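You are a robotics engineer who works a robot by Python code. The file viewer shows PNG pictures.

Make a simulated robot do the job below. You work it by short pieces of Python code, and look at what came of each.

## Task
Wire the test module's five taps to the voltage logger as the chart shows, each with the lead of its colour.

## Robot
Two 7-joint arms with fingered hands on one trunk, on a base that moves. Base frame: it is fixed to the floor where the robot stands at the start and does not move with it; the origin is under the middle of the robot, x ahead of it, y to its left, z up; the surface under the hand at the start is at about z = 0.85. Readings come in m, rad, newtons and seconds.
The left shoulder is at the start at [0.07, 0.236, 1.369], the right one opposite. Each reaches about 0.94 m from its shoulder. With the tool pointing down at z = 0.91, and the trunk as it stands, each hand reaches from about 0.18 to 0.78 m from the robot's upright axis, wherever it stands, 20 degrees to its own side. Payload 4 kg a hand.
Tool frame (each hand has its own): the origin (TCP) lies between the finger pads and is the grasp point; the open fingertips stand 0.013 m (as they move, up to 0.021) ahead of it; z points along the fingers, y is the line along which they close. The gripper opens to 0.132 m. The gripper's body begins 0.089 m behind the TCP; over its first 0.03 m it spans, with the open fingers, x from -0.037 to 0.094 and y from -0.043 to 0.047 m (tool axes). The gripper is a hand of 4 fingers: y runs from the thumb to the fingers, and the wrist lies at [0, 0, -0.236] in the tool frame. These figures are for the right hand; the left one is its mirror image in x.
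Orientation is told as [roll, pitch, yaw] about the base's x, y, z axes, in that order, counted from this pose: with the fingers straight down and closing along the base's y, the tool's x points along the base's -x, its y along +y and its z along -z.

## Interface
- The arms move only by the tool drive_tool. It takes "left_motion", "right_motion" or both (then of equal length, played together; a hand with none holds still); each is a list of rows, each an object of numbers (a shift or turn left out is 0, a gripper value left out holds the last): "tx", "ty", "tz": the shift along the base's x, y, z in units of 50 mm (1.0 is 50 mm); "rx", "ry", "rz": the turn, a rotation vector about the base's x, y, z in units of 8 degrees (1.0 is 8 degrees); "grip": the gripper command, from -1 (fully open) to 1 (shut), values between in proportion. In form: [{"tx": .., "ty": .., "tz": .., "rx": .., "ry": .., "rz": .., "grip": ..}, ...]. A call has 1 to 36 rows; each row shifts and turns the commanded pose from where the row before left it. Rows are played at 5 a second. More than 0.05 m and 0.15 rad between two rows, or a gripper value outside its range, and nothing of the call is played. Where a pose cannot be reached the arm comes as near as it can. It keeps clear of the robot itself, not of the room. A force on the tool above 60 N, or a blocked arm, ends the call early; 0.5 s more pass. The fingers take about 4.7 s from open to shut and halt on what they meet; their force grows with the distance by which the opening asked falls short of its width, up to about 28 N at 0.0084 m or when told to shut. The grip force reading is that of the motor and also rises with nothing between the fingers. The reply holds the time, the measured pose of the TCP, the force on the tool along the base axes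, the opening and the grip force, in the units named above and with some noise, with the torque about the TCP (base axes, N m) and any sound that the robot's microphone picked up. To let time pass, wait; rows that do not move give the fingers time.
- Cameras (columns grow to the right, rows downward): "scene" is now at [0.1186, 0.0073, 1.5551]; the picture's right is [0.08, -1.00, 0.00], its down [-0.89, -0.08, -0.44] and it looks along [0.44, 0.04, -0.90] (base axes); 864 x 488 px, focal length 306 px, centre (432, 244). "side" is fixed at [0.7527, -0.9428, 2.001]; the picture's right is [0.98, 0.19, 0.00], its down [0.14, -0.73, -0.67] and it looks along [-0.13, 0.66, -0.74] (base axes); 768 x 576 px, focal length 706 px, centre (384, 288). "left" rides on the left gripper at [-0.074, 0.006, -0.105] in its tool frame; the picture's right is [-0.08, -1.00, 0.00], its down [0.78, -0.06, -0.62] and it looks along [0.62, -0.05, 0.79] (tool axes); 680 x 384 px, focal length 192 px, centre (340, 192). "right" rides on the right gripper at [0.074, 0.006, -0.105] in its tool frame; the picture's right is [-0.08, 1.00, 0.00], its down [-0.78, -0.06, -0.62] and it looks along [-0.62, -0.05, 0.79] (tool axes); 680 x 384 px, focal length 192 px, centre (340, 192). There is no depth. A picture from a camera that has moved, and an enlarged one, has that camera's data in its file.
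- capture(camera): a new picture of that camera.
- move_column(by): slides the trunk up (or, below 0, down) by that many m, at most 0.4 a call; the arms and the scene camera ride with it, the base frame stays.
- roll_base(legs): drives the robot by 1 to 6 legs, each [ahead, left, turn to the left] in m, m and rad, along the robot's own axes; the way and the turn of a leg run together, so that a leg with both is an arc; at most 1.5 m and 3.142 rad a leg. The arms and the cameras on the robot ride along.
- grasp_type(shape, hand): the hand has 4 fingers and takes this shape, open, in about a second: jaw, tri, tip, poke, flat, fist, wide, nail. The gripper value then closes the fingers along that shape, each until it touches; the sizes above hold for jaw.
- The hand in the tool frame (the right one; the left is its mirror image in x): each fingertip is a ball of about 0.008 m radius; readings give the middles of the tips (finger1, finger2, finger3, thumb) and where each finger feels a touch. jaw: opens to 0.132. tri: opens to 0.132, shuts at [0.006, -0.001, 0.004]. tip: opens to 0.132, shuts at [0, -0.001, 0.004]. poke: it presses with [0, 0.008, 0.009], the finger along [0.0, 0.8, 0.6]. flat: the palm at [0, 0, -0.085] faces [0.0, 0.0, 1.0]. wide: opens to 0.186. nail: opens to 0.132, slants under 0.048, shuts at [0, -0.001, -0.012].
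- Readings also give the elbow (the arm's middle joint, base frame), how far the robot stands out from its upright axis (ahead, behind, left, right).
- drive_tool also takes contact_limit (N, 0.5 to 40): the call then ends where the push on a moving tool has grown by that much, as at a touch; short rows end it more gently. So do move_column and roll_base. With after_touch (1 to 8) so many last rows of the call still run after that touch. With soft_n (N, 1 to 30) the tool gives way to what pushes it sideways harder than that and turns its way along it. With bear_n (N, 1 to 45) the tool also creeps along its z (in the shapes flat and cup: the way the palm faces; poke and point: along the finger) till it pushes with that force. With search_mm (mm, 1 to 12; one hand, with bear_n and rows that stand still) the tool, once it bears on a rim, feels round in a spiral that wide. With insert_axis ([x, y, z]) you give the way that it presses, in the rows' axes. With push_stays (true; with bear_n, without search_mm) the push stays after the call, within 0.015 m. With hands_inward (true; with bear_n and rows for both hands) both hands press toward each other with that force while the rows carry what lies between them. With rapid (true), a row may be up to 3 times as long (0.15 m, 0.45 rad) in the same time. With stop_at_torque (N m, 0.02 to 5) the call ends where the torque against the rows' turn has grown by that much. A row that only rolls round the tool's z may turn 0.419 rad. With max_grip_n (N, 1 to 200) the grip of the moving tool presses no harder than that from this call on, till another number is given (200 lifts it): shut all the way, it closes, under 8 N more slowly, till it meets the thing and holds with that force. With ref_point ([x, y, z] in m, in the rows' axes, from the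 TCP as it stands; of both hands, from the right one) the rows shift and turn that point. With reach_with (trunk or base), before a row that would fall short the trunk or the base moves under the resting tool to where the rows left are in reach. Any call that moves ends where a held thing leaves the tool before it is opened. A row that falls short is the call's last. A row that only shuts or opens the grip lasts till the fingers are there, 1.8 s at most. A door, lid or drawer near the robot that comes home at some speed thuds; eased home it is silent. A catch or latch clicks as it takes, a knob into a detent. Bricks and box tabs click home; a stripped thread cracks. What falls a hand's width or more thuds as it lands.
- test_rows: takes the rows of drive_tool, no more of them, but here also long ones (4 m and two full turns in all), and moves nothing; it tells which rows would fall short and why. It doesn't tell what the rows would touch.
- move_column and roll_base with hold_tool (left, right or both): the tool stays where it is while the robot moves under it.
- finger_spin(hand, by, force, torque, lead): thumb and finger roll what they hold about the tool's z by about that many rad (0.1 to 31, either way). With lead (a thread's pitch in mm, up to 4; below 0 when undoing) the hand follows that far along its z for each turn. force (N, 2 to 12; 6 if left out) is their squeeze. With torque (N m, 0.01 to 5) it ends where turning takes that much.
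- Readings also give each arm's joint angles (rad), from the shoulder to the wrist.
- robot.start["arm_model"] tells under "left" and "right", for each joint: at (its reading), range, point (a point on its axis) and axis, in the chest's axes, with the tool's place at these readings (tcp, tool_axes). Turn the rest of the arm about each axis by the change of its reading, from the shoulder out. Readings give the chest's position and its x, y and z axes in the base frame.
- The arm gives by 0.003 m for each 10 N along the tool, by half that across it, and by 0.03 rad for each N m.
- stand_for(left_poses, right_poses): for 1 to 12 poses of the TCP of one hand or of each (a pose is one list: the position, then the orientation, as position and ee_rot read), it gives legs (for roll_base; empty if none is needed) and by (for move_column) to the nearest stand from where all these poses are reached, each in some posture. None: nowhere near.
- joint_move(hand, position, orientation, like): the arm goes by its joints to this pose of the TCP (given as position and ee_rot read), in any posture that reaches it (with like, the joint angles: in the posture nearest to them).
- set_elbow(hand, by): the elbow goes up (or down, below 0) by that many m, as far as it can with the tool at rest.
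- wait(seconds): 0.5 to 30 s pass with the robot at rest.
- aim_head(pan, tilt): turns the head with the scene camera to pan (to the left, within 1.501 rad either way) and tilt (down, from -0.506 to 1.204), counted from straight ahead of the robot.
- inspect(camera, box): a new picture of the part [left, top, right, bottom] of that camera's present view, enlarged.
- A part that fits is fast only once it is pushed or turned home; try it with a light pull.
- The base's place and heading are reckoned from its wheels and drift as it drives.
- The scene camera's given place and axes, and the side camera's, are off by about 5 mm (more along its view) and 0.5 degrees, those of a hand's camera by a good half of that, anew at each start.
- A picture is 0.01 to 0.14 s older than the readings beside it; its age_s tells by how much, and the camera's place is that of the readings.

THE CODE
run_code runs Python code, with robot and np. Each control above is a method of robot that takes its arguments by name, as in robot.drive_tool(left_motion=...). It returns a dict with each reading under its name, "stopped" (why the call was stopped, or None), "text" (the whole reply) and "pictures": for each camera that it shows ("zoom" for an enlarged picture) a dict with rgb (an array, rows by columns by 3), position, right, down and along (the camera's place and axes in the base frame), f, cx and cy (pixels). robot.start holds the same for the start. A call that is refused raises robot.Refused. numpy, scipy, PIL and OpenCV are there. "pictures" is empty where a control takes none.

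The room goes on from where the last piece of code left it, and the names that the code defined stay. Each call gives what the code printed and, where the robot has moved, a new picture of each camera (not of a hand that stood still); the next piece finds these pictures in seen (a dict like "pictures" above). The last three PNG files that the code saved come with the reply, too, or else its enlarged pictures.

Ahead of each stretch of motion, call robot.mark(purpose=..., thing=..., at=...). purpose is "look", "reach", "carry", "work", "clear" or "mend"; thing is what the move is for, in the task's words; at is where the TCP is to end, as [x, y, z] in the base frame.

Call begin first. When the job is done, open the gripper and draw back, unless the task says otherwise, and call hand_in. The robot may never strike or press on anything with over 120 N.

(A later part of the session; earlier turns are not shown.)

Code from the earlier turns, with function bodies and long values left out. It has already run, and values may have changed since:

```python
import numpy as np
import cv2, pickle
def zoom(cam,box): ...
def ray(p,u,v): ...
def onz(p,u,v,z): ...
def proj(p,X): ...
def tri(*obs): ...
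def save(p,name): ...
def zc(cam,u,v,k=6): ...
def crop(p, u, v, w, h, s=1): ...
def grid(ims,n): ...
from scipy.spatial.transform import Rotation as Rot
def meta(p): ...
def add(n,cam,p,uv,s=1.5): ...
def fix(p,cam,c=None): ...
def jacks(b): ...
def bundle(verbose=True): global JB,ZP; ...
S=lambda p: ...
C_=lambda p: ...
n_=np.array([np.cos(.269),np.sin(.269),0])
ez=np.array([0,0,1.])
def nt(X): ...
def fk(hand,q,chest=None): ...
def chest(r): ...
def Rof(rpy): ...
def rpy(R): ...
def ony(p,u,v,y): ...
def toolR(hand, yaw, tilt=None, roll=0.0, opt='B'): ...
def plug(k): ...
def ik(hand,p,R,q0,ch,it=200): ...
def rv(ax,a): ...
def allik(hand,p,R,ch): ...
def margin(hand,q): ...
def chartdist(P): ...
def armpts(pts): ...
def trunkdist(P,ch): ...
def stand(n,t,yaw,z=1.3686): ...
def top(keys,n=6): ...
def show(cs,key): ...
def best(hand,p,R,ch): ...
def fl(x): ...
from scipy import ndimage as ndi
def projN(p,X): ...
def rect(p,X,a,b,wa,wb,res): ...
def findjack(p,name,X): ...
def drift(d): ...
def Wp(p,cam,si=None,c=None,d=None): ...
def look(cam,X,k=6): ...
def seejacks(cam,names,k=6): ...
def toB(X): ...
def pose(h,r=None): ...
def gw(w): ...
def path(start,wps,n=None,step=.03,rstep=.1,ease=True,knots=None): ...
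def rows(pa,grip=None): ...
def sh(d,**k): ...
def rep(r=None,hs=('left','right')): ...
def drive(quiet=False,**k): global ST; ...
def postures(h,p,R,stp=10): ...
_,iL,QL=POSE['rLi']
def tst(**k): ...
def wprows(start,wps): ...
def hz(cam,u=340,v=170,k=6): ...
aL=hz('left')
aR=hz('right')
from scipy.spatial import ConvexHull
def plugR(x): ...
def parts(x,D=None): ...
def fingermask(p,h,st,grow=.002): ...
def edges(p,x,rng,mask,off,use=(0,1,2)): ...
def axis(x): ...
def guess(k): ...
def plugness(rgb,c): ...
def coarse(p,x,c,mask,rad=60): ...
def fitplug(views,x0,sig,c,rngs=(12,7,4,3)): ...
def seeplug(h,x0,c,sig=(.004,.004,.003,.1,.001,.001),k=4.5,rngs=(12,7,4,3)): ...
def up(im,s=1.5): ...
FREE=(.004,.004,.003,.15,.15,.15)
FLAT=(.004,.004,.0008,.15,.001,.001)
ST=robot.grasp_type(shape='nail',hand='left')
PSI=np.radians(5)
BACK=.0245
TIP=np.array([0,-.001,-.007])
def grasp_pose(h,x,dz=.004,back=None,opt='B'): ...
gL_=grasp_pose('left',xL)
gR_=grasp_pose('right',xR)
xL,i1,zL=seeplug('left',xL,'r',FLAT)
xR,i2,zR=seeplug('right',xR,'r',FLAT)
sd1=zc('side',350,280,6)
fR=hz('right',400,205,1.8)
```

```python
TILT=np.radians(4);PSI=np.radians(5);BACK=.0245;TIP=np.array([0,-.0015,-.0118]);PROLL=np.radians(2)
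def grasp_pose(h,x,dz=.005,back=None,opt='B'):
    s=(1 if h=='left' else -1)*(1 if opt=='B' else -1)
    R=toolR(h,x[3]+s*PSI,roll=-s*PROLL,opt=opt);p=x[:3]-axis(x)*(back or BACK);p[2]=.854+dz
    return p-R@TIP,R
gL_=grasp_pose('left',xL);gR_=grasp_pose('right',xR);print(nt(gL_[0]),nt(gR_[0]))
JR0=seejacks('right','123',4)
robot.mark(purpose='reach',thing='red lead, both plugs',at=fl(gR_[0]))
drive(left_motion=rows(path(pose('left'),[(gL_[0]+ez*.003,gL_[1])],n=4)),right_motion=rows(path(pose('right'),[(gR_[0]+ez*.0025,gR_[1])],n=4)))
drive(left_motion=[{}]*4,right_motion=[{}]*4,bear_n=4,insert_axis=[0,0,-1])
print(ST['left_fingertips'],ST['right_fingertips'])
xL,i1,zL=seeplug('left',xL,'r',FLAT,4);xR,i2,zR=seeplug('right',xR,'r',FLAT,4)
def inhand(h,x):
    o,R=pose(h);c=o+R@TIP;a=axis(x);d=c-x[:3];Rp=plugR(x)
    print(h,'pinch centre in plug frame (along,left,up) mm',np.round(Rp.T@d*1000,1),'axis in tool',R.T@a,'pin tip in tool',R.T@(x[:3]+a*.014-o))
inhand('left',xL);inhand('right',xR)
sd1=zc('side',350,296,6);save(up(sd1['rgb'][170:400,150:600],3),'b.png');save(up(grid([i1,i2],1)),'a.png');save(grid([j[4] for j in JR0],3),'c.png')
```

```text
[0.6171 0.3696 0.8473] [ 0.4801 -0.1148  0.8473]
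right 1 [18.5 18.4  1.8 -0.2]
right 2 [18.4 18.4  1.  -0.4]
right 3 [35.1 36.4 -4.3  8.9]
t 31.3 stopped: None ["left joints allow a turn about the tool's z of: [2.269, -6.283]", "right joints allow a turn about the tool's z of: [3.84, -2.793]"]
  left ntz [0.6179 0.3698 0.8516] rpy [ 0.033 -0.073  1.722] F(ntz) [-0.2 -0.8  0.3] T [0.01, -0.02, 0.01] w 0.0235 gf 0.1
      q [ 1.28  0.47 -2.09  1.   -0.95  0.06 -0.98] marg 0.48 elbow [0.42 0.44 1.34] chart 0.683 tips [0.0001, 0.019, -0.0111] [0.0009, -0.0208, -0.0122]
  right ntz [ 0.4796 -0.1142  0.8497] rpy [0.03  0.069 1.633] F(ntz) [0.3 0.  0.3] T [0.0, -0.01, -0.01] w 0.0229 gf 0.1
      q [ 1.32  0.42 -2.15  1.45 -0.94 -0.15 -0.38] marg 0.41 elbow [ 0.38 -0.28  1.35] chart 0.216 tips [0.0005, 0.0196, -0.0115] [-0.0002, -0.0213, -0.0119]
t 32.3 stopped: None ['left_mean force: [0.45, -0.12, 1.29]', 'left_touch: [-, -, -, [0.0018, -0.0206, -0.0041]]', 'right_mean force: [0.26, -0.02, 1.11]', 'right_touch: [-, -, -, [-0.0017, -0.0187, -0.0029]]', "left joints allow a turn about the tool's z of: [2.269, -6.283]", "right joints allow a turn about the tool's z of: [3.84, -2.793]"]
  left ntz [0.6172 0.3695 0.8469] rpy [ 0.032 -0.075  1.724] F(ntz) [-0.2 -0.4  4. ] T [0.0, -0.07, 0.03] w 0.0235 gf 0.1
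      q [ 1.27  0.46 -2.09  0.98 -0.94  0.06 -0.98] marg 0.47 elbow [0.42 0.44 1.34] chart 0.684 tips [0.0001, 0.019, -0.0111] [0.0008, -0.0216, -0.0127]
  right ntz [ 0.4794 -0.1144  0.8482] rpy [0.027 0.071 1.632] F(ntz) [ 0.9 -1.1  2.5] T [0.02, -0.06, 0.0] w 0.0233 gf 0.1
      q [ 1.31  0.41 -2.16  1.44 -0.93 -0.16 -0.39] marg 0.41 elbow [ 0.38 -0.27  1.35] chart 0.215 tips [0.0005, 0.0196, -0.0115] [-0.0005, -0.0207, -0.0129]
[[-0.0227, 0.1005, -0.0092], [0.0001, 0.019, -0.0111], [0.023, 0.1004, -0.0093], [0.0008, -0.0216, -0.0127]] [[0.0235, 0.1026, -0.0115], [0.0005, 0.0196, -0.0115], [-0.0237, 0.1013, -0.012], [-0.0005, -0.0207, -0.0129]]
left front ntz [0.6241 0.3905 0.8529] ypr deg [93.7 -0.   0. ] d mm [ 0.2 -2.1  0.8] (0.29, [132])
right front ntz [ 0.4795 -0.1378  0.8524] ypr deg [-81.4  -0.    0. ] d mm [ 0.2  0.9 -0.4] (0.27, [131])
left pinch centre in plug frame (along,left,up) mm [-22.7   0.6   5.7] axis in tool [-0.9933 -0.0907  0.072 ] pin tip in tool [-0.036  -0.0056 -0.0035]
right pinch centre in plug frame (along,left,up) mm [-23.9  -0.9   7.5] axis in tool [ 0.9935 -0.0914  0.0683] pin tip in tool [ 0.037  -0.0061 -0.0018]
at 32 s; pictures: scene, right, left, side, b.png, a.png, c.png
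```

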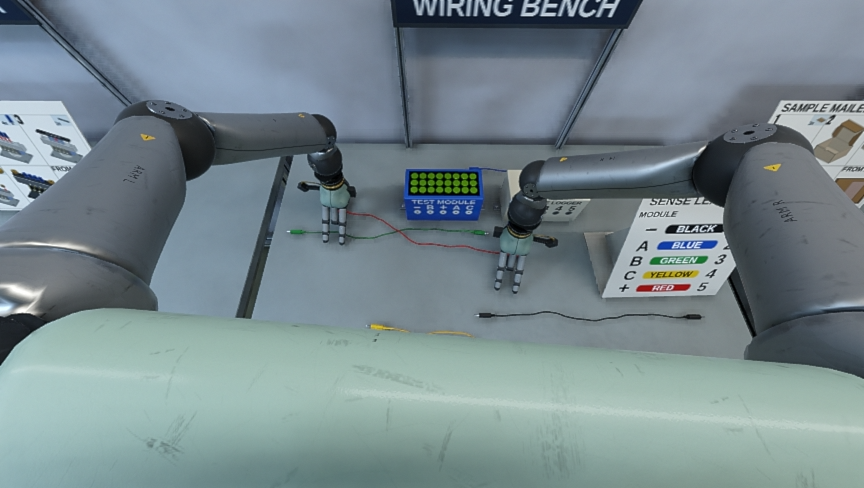

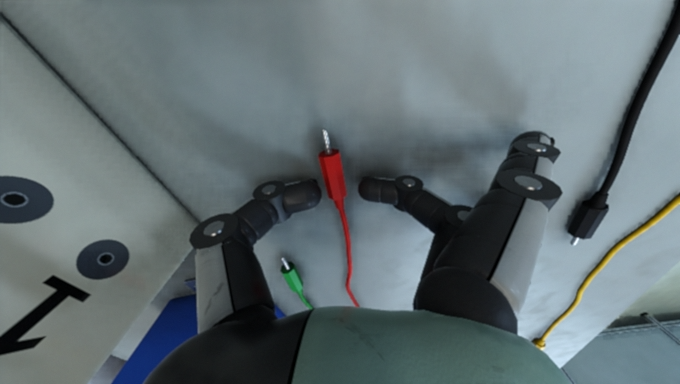

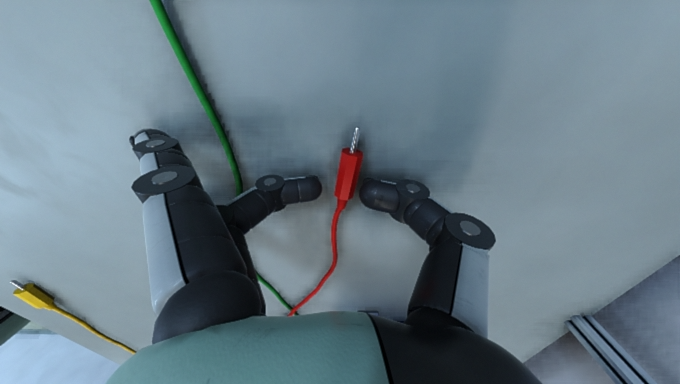

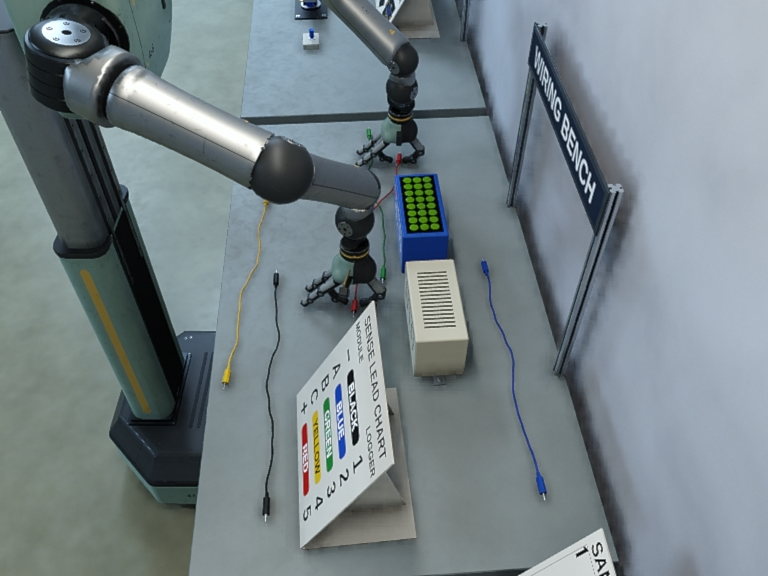

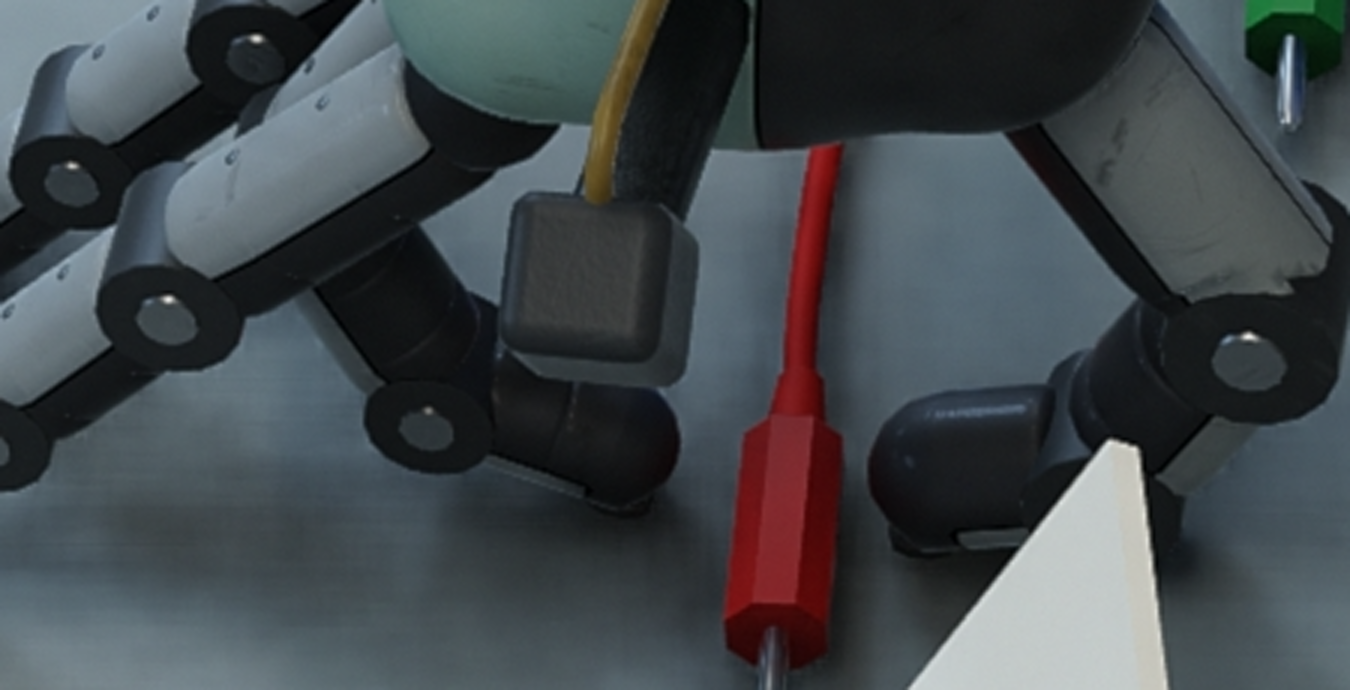

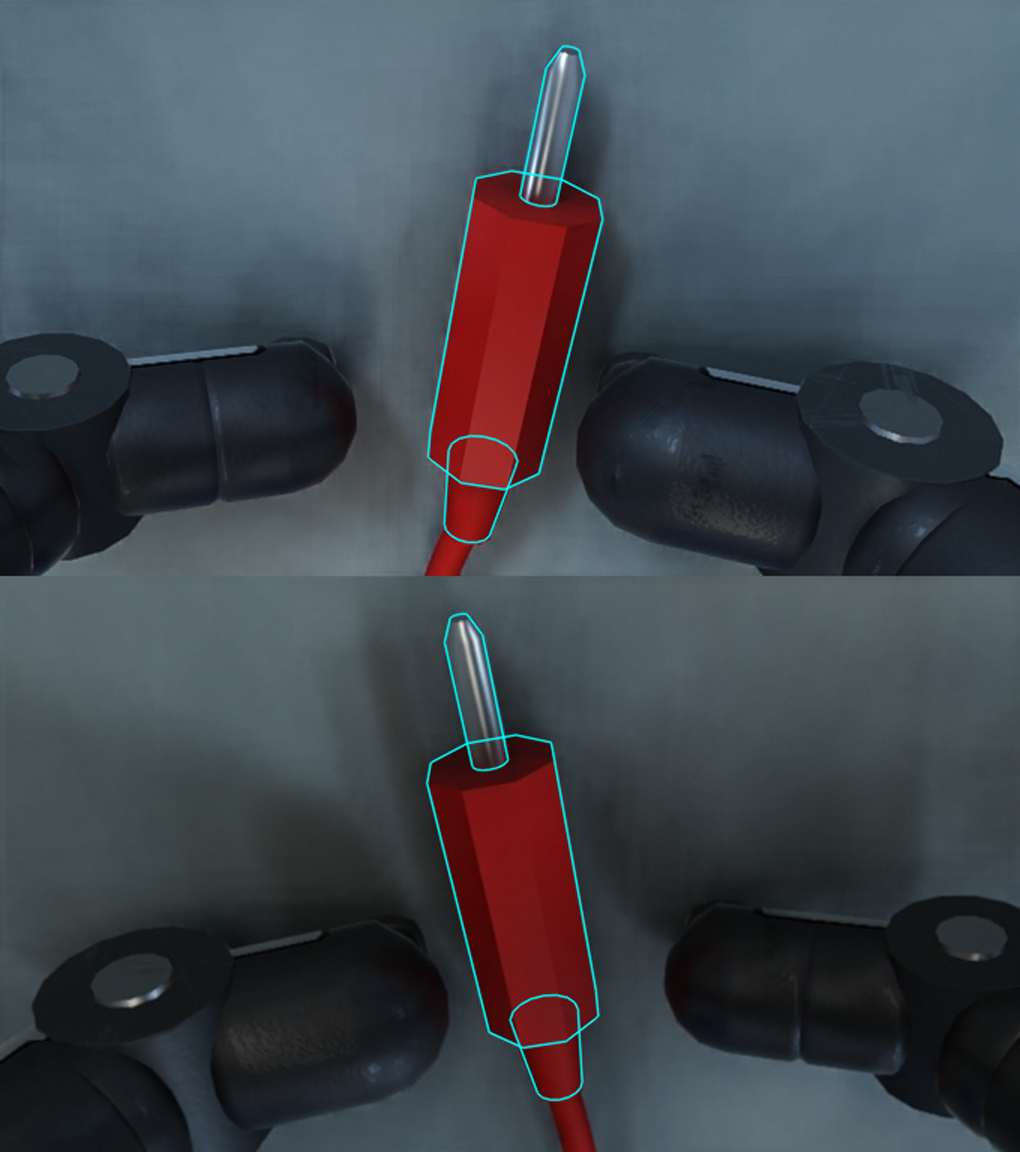

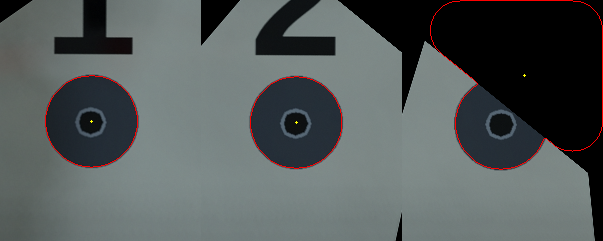

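```python
drive(left_motion=[{'grip':1}],right_motion=[{'grip':1}],bear_n=4,insert_axis=[0,0,-1],max_grip_n=8)
print(ST['left_fingertips'],ST['right_fingertips'])
xL,i1,zL=seeplug('left',xL,'r',FREE,4);xR,i2,zR=seeplug('right',xR,'r',FREE,4)
inhand('left',xL);inhand('right',xR)
sd1=zc('side',350,296,6);save(up(sd1['rgb'][170:400,150:600],3),'b.png');save(up(grid([i1,i2],1)),'a.png')
```

```text
t 33.8 stopped: None ['left_touch: [[-0.0233, 0.0938, 0.0027], [0.0001, 0.0042, -0.012], [0.0229, 0.0966, -0.0008], [0.0001, -0.009, -0.0121]]', 'right_touch: [[0.0227, 0.0952, 0.0013], [-0.0002, 0.0039, -0.0113], [-0.0236, 0.0981, -0.0017], [0.0002, -0.0093, -0.0106]]', "left joints allow a turn about the tool's z of: [2.269, -6.283]", "right joints allow a turn about the tool's z of: [3.84, -2.793]"]
  left ntz [0.6152 0.369  0.8462] rpy [ 0.041 -0.072  1.722] F(ntz) [-2.7 -0.4  5.4] T [-0.1, 0.46, -0.01] w 0.0091 gf 7.9
      q [ 1.27  0.46 -2.09  0.97 -0.95  0.07 -0.99] marg 0.47 elbow [0.42 0.44 1.34] chart 0.684 tips [-0.0007, 0.0099, -0.0123] [-0.0005, -0.0164, -0.0144]
  right ntz [ 0.4785 -0.1146  0.846 ] rpy [0.034 0.069 1.633] F(ntz) [-0.4 -0.5  3. ] T [0.04, 0.15, 0.02] w 0.0077 gf 8.0
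      q [ 1.31  0.41 -2.16  1.43 -0.93 -0.15 -0.39] marg 0.41 elbow [ 0.38 -0.27  1.35] chart 0.215 tips [0.0004, 0.0093, -0.0107] [0.0005, -0.0162, -0.0129]
[[-0.0225, 0.0932, -0.0039], [-0.0007, 0.0099, -0.0123], [0.0234, 0.0973, -0.0065], [-0.0005, -0.0164, -0.0144]] [[0.0234, 0.095, -0.0062], [0.0004, 0.0093, -0.0107], [-0.0229, 0.0981, -0.0079], [0.0005, -0.0162, -0.0129]]
left front ntz [0.6207 0.3916 0.8493] ypr deg [94.1 -5.2 10.3] d mm [-3.4  1.1 -3.6] (0.72, [105])
right front ntz [ 0.4771 -0.1381  0.8518] ypr deg [-81.8  -3.3  -5.5] d mm [-2.4 -0.3 -0.6] (0.44, [99])
left pinch centre in plug frame (along,left,up) mm [-24.6   0.1   6.5] axis in tool [-0.9838 -0.085   0.1578] pin tip in tool [-0.0371 -0.0039  0.0006]
right pinch centre in plug frame (along,left,up) mm [-24.5  -0.1   4.5] axis in tool [ 0.9887 -0.0854  0.1236] pin tip in tool [ 0.0375 -0.0046 -0.0026]
at 34 s; pictures: scene, right, left, side, b.png, a.png
```

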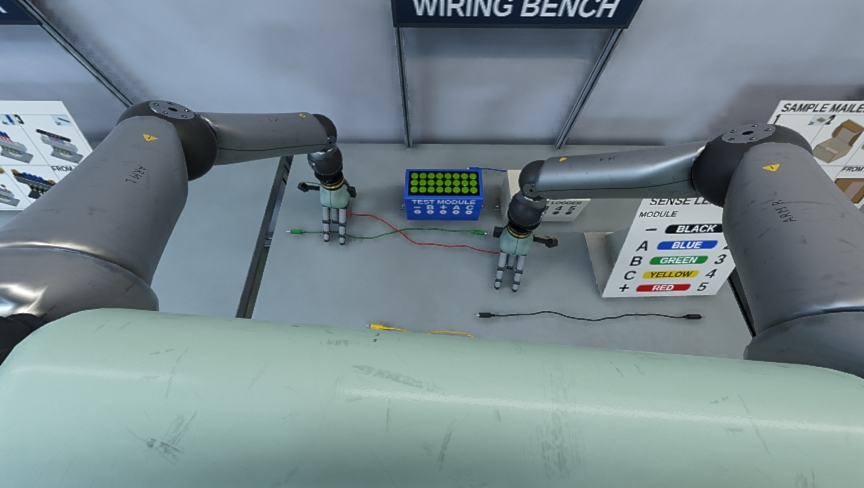

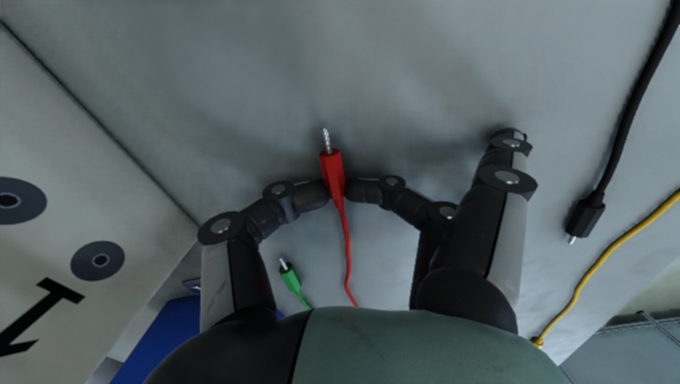

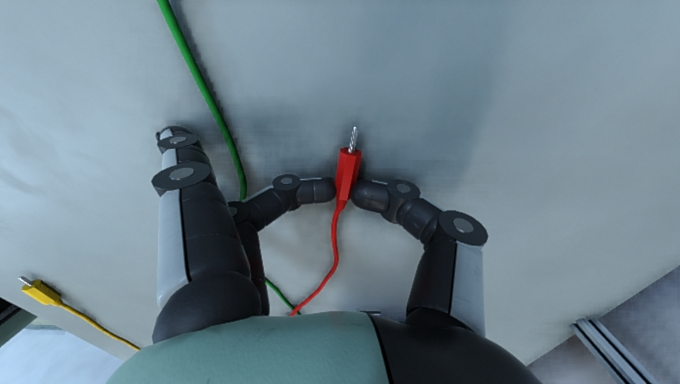

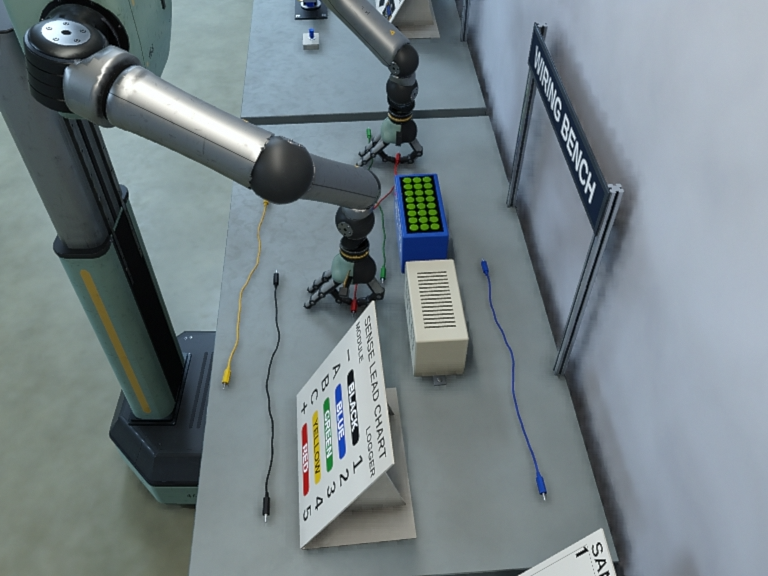

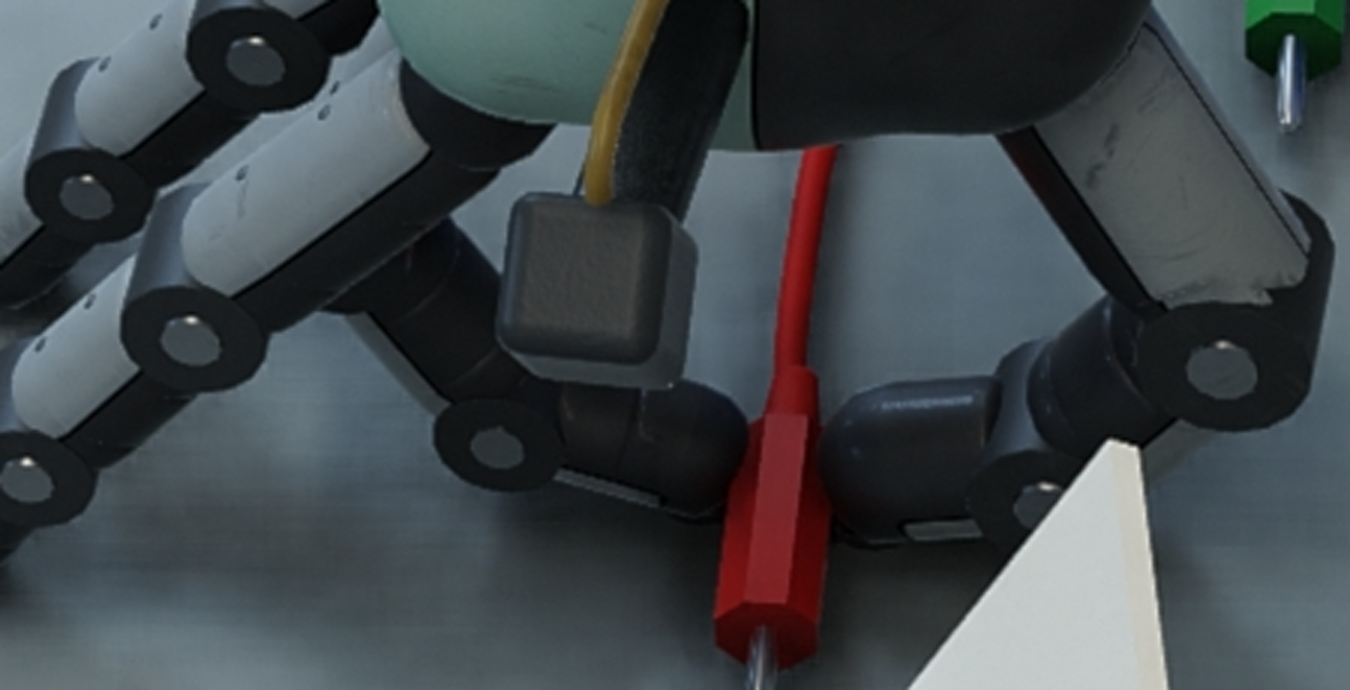

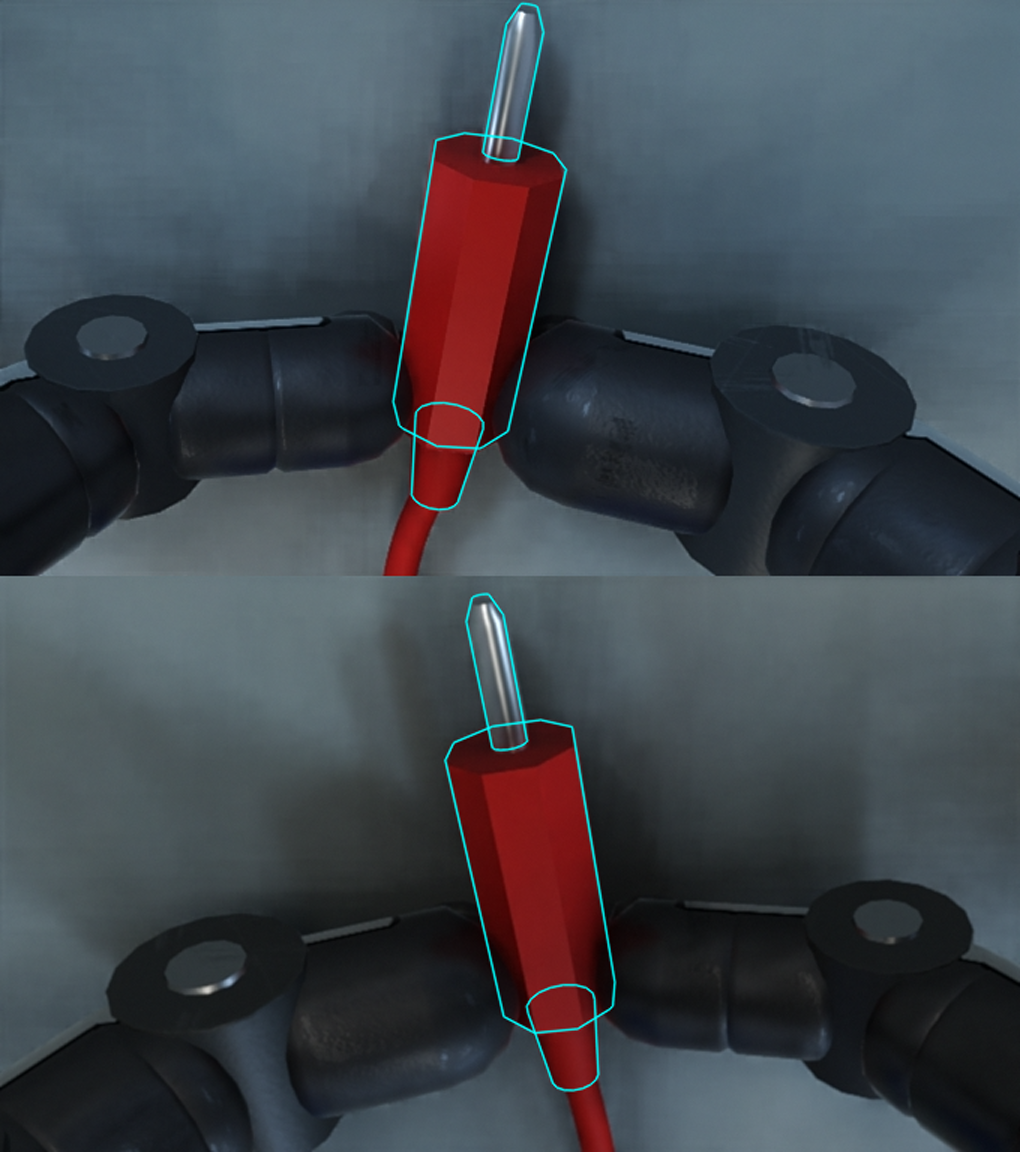

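```python
Z_tab={'left':(zL,xL.copy()),'right':(zR,xR.copy())}
def totool(h,x,r=None):
    o,R=pose(h,r);return R.T@(x[:3]-o),R.T@plugR(x)
def fromtool(h,g,r=None):
    o,R=pose(h,r);e=Rot.from_matrix(R@g[1]).as_euler('xyz');return np.r_[o+R@g[0],e[2],-e[1],e[0]]
xL[4:]=0;xR[4:]=0;xL[2]=xR[2]=.853
xL,i1,zL=seeplug('left',xL,'r',(.004,.004,.003,.15,.001,.001),4);xR,i2,zR=seeplug('right',xR,'r',(.004,.004,.003,.15,.001,.001),4)
G={'left':totool('left',xL),'right':totool('right',xR)};inhand('left',xL);inhand('right',xR)
robot.mark(purpose='carry',thing='red lead',at=fl(toB(iL)))
drive(left_motion=[sh(ez*.006),sh(ez*.008),sh(ez*.008)],right_motion=[sh(ez*.006),sh(ez*.008),sh(ez*.008)])
print(ST['left_fingertips'],ST['right_fingertips'])
xL,i1,zL=seeplug('left',fromtool('left',G['left']),'r',FREE,4);xR,i2,zR=seeplug('right',fromtool('right',G['right']),'r',FREE,4)
inhand('left',xL);inhand('right',xR)
sd1=zc('side',350,290,6);save(up(sd1['rgb'][170:400,150:600],3),'b.png');save(up(grid([i1,i2],1)),'a.png')
```

```text
left front ntz [0.6205 0.3929 0.8537] ypr deg [94.6  0.   0. ] d mm [-0.2  1.2  0.7] (0.51, [100])
right front ntz [ 0.4767 -0.1388  0.8544] ypr deg [-82.2   0.   -0. ] d mm [-0.4 -0.6  1.4] (0.5, [97])
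left pinch centre in plug frame (along,left,up) mm [-25.2  -1.3   4.2] axis in tool [-0.9949 -0.0731  0.0688] pin tip in tool [-0.0388 -0.0032 -0.0048]
right pinch centre in plug frame (along,left,up) mm [-24.9   0.5   3.4] axis in tool [ 0.9949 -0.0767  0.0662] pin tip in tool [ 0.0385 -0.0041 -0.0059]
t 35.1 stopped: None ['left_touch: [-, [-0.0002, 0.0042, -0.0115], -, [-0.0003, -0.0075, -0.0106]]', 'right_touch: [-, [-0.0006, 0.0042, -0.0104], -, [0.0005, -0.0081, -0.0128]]', "left joints allow a turn about the tool's z of: [2.269, -6.283]", "right joints allow a turn about the tool's z of: [3.665, -2.793]"]
  left ntz [0.6157 0.3697 0.866 ] rpy [ 0.038 -0.073  1.72 ] F(ntz) [-0.4 -0.6 -0.8] T [-0.06, 0.0, 0.02] w 0.0072 gf 8.0
      q [ 1.31  0.5  -2.08  1.05 -0.98  0.05 -0.97] marg 0.49 elbow [0.42 0.45 1.35] chart 0.687 tips [-0.0001, 0.0099, -0.0112] [0.0001, -0.0152, -0.0126]
  right ntz [ 0.4794 -0.1138  0.8693] rpy [0.029 0.07  1.633] F(ntz) [-0.5  0.  -0.1] T [0.01, 0.02, -0.03] w 0.007 gf 7.8
      q [ 1.35  0.44 -2.14  1.5  -0.97 -0.16 -0.36] marg 0.43 elbow [ 0.38 -0.28  1.36] chart 0.223 tips [0.0004, 0.0093, -0.0107] [-0.0001, -0.015, -0.0137]
[[-0.0231, 0.0901, -0.0021], [-0.0001, 0.0099, -0.0112], [0.0224, 0.0904, -0.0018], [0.0001, -0.0152, -0.0126]] [[0.0224, 0.0878, -0.0012], [0.0004, 0.0093, -0.0107], [-0.0237, 0.0839, 0.0024], [-0.0001, -0.015, -0.0137]]
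left front ntz [0.6216 0.3917 0.8685] ypr deg [94.3 -5.4 14. ] d mm [ 0.5 -1.8 -5. ] (0.49, [104])
right front ntz [ 0.478  -0.1371  0.87  ] ypr deg [-81.6  -5.9  -8.7] d mm [ 0.4  0.9 -7.7] (0.48, [102])
left pinch centre in plug frame (along,left,up) mm [-24.3   1.2   6.9] axis in tool [-0.9833 -0.0808  0.1629] pin tip in tool [-0.0365 -0.0043  0.0013]
right pinch centre in plug frame (along,left,up) mm [-25.   -0.9   8.4] axis in tool [ 0.9814 -0.0892  0.1699] pin tip in tool [ 0.0368 -0.0047  0.0032]
at 35 s; pictures: scene, right, left, side, b.png, a.png
```

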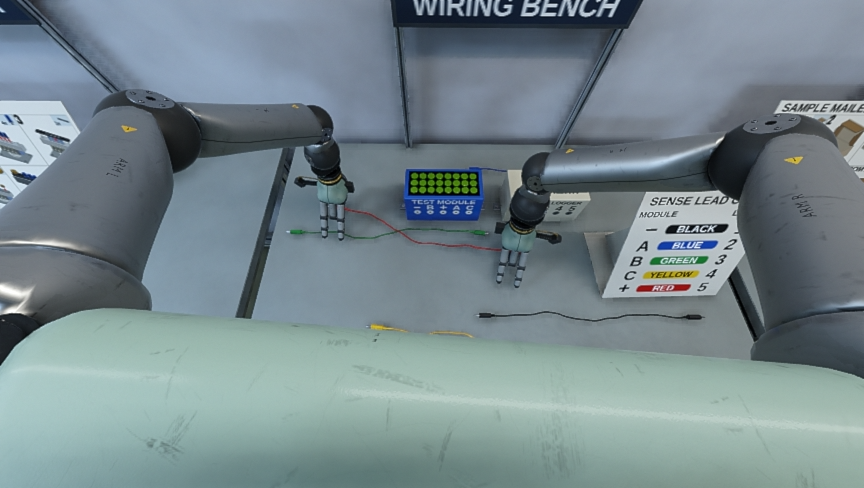

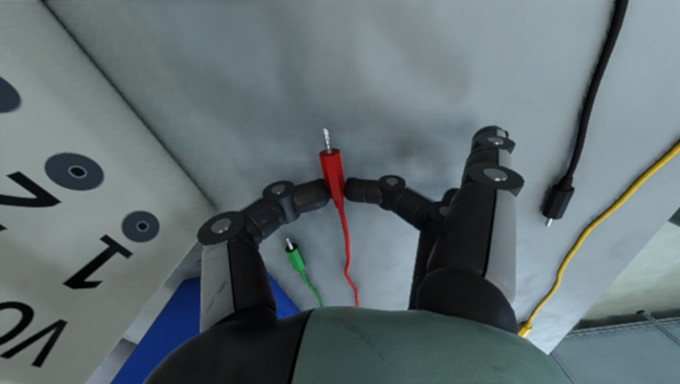

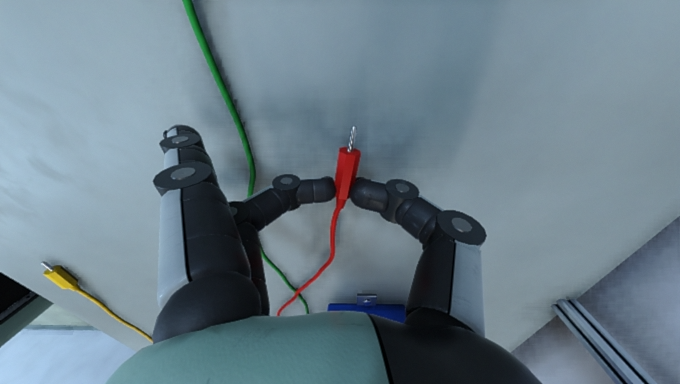

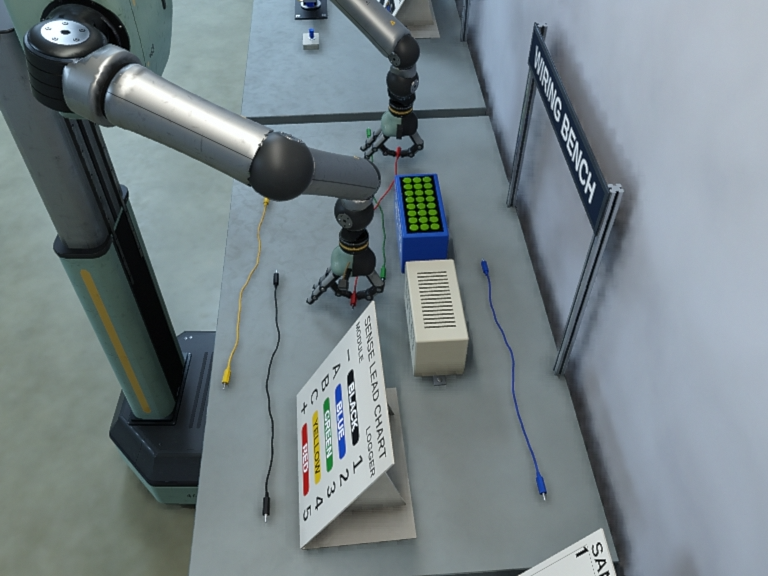

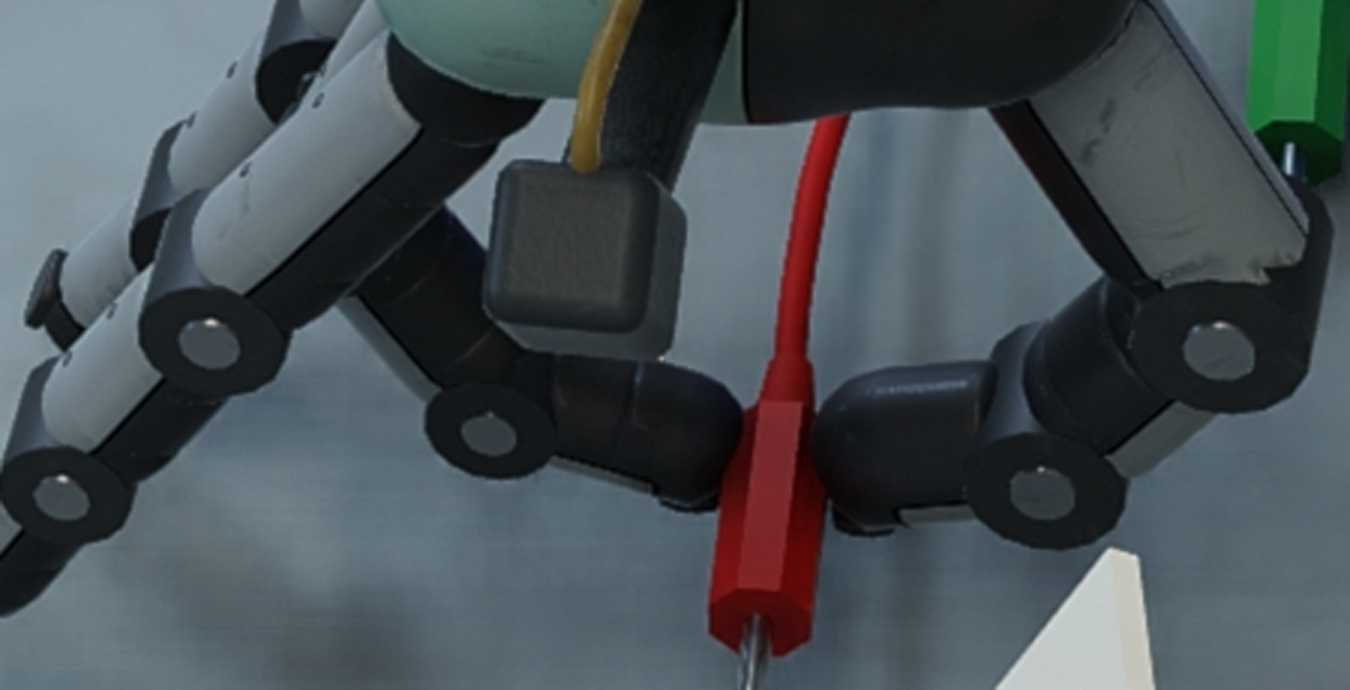

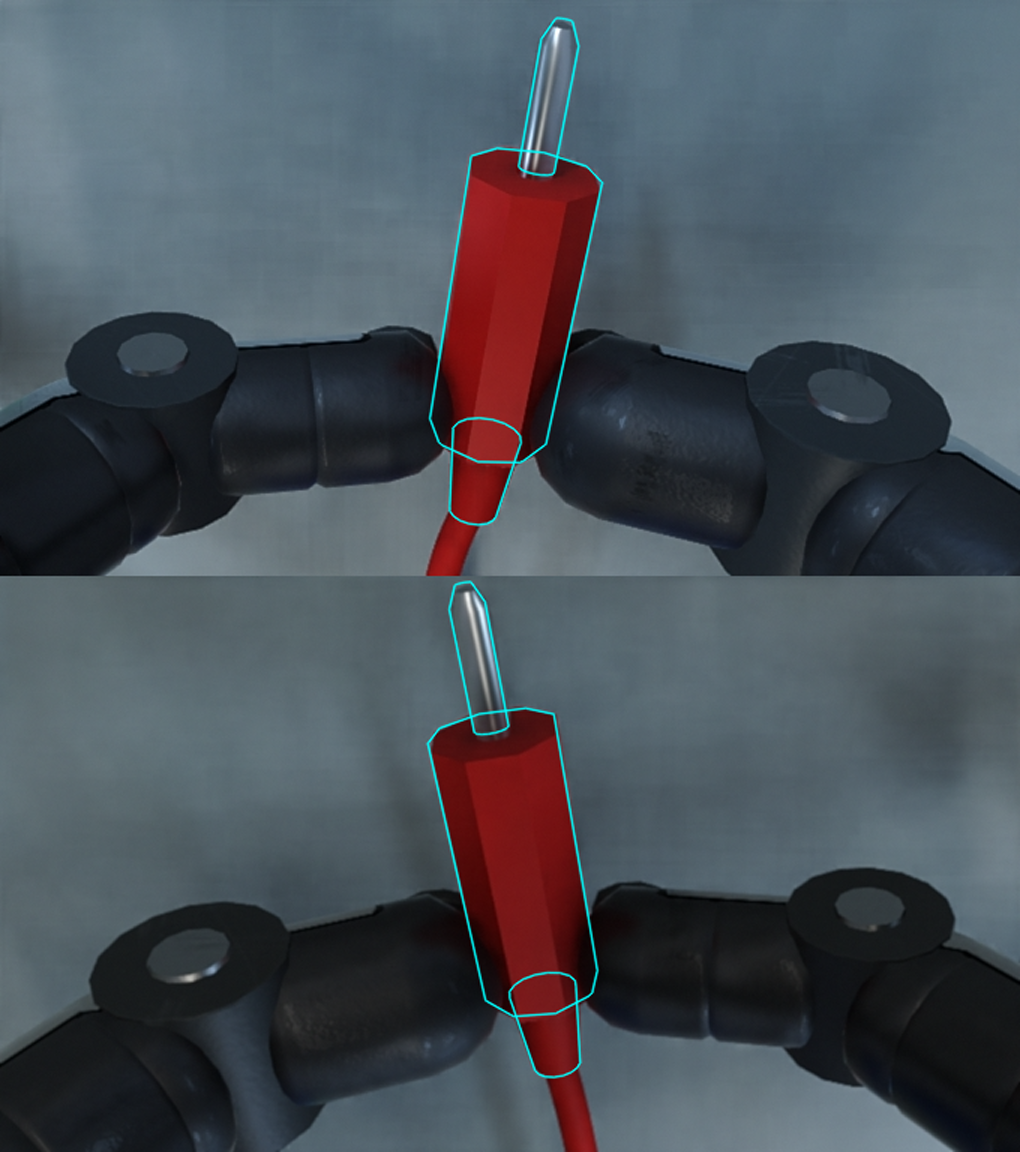

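```python
def edges(p,x,rng,mask,off,use=(0,1,2)):
    P=parts(x);H=[];img=ndi.gaussian_filter(np.sqrt(p['rgb'].astype(np.float32))*16,(.8,.8,0));out=[]
    for a in P:
        uv=projN(p,a)+off;H.append((uv,ConvexHull(uv).vertices))
    hh,ww=img.shape[:2];segs=[]
    for k in use:
        uv,vs=H[k];segs+=[(k,i,j,False) for i,j in zip(vs,np.roll(vs,-1))]
    if rng<=8:
        R=plugR(x);cam=R.T@(p['position']-x[:3])
        vis=[cam[1]*np.cos((i+1)*np.pi/4)+cam[2]*np.sin((i+1)*np.pi/4)-.006>.25*np.linalg.norm(cam) for i in range(8)]
        for i in range(8):
            if vis[i] and vis[i-1]: segs.append((0,i,i+8,True))
            if vis[i] and cam[0]>.2*np.linalg.norm(cam): segs.append((0,i,(i+1)%8,True))
    for k,i,j,inner in segs:
        uv=H[k][0];e=uv[j]-uv[i];L=np.linalg.norm(e)
        if L<2.5: continue
        if k==1 and max(i,j)>=32: continue
        if k==2 and i>=16 and j>=16: continue
        lon=k==0 and min(i,j)<8<=max(i,j)
        nr=np.array([e[1],-e[0]])/L;N=max(1,int(L/(8 if lon or k==1 else 3)));rr=min(rng,3) if k==1 else rng;ts=np.arange(-rr,rr+.01,.25)
        for s in (np.arange(N)+.5)/N:
            c=uv[i]+s*e
            if not(4<c[0]<ww-4 and 4<c[1]<hh-4): continue
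            if mask is not None and mask[int(c[1]),int(c[0])]: continue
            if any(cv2.pointPolygonTest(H[m][0][H[m][1]].astype(np.float32),(float(c[0]),float(c[1])),True)>-3 for m in range(3) if m!=k): continue
            q=c+ts[:,None]*nr-.5
            pr=np.stack([ndi.map_coordinates(img[...,ch],[q[:,1],q[:,0]],order=1,mode='nearest') for ch in range(3)],1)
            g=np.linalg.norm(ndi.gaussian_filter1d(pr,2,axis=0,order=1,mode='nearest'),axis=1)*4;b=g.argmax()
            if g[b]>(1.5 if inner else 3) and 0<b<len(ts)-1: out.append((k,i,j,s,nr,c+ts[b]*nr))
    return out
def fingermask(p,h,st,grow=.002):
    m=np.zeros(p['rgb'].shape[:2],np.uint8);o,R=pose(h,st);tips=np.array(st[h+'_fingertips'])
    for i,r,d in((1,.0075,[0,.02,-.004]),(3,.0085,[0,-.02,-.001])):
        for s in np.linspace(0,1.5,7):
            X=o+R@(tips[i]+s*np.array(d));uv=projN(p,X);cv2.circle(m,(int(uv[0]),int(uv[1])),int((r+grow)*p['f']/((X-p['position'])@p['along'])),1,-1)
    return m
def wire(p,x,s=3,off=(0,0),half=(100,190)):
    c=projN(p,x[:3]-axis(x)*.012)+off;q=crop(p,c[0],c[1],2*half[0],2*half[1],s);im=q['rgb'].copy();P=parts(x)
    f=lambda a:np.round((projN(q,a)+np.array(off)*s-.5)*16).astype(np.int32)
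    uv=f(P[0]);cv2.polylines(im,[uv[:8],uv[16:]],True,(0,255,255),1,cv2.LINE_AA,4)
    for i in range(8): cv2.polylines(im,[uv[[i,i+8]]],False,(0,255,255),1,cv2.LINE_AA,4)
    for a in P[1:]:
        uv=f(a);cv2.polylines(im,[uv[ConvexHull(uv).vertices]],True,(0,255,255),1,cv2.LINE_AA,4)
    return im
ims=[]
for h in('left','right'):
    z,x=Z_tab[h];x=fromtool(h,G[h],z['st'])
    x,_,inf=fitplug([(z,fingermask(z,h,z['st'],.0015),.01)],x,FREE,'r',(12,8,6,4,3));print('table',h,nt(x[:3]),np.degrees(x[3:]),inf);ims.append(wire(z,x,2))
    x,_,z=seeplug(h,fromtool(h,G[h]),'r',FREE,4,(12,8,6,4,3));inhand(h,x);ims.append(wire(z,x,2))
save(grid(ims,4),'a.png')
```

```text
table left [0.6205 0.3927 0.853 ] [94.5839 -0.82    1.2446] (0.26, [155], array([ 0., -0.]))
left front ntz [0.6214 0.3928 0.8722] ypr deg [94.8 -0.8  3.3] d mm [ 0.4 -0.8 -1.3] (0.27, [142])
left pinch centre in plug frame (along,left,up) mm [-24.6  -0.3   5.2] axis in tool [-0.9942 -0.0679  0.0833] pin tip in tool [-0.0379 -0.0037 -0.0034]
table right [ 0.4767 -0.1388  0.8543] [-82.2018  -0.4697  -1.2669] (0.26, [152], array([-0., -0.]))
right front ntz [ 0.4774 -0.1382  0.8743] ypr deg [-82.3  -0.5  -0. ] d mm [-0.3 -0.2 -3.4] (0.26, [139])
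right pinch centre in plug frame (along,left,up) mm [-25.1   0.6   6.5] axis in tool [ 0.9944 -0.0736  0.0758] pin tip in tool [ 0.0385 -0.0039 -0.0023]
at 35 s; pictures: a.png
```

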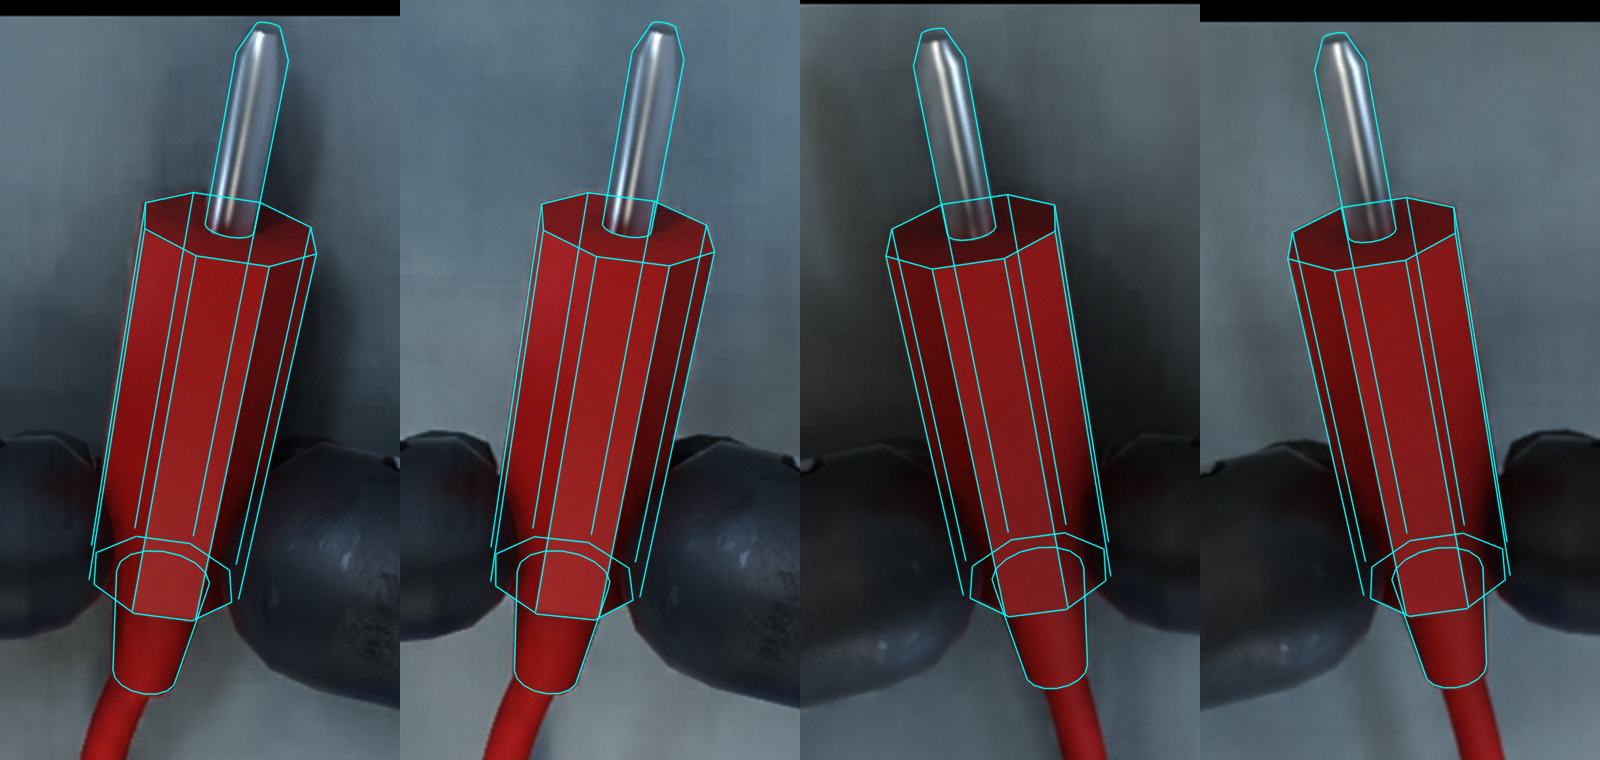

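```python
def camM(p): return np.array([p['right'],p['down'],p['along']]).T
for h in('left','right'):
    for z in (Z_tab[h][0],fix(hz(h),h),fix(aL if h=='left' else aR,h)):
        o,R=pose(h,z['st']);print(h,R.T@(z['position']-o),(R.T@camM(z)).T.ravel())
r=robot.capture(camera='right');print(r.keys());print(r['text'])
JR1=seejacks('right','12',4)
for j in JR0[:2]+JR1:
    p=fix(j[2],'right');o,d=ray(p,*j[3]);print(j[0],nt(o),nt(o+d*(.5925-o@n_)/(d@n_)))
save(grid([j[4] for j in JR1],2),'c.png')
```

```text
left [-0.0727  0.0074 -0.1038] [-0.0735 -0.9973  0.0018  0.7839 -0.0589 -0.6181  0.6166 -0.0441  0.7861]
left [-0.0721  0.0064 -0.1036] [-0.0746 -0.9972  0.0023  0.783  -0.06   -0.6191  0.6175 -0.0443  0.7853]
left [-0.0703  0.0066 -0.1043] [-0.0729 -0.9973 -0.0014  0.7854 -0.0565 -0.6164  0.6147 -0.046   0.7875]
right [ 0.0733  0.0065 -0.1067] [-0.074   0.9973 -0.0031 -0.7863 -0.0602 -0.6149 -0.6133 -0.0431  0.7886]
right [ 0.0737  0.0069 -0.1043] [-0.0759  0.9971 -0.0012 -0.7864 -0.0606 -0.6148 -0.6131 -0.0457  0.7887]
right [ 0.0737  0.0052 -0.1065] [-0.075   0.9972 -0.0011 -0.7858 -0.0597 -0.6156 -0.614  -0.0453  0.788 ]
dict_keys(['stopped', 'text', 'taken', 'pictures'])
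taken
right 1 [18.6 18.5  2.8 -1.2]
right 2 [18.5 18.5  1.8 -1.4]
1 [ 0.4615 -0.178   0.9841] [ 0.5925 -0.135   0.8954]
2 [ 0.4615 -0.178   0.9841] [ 0.5925 -0.172   0.8952]
1 [ 0.462  -0.1778  0.9787] [ 0.5925 -0.1341  0.8944]
2 [ 0.462  -0.1778  0.9787] [ 0.5925 -0.1712  0.8942]
at 35 s; pictures: c.png
```

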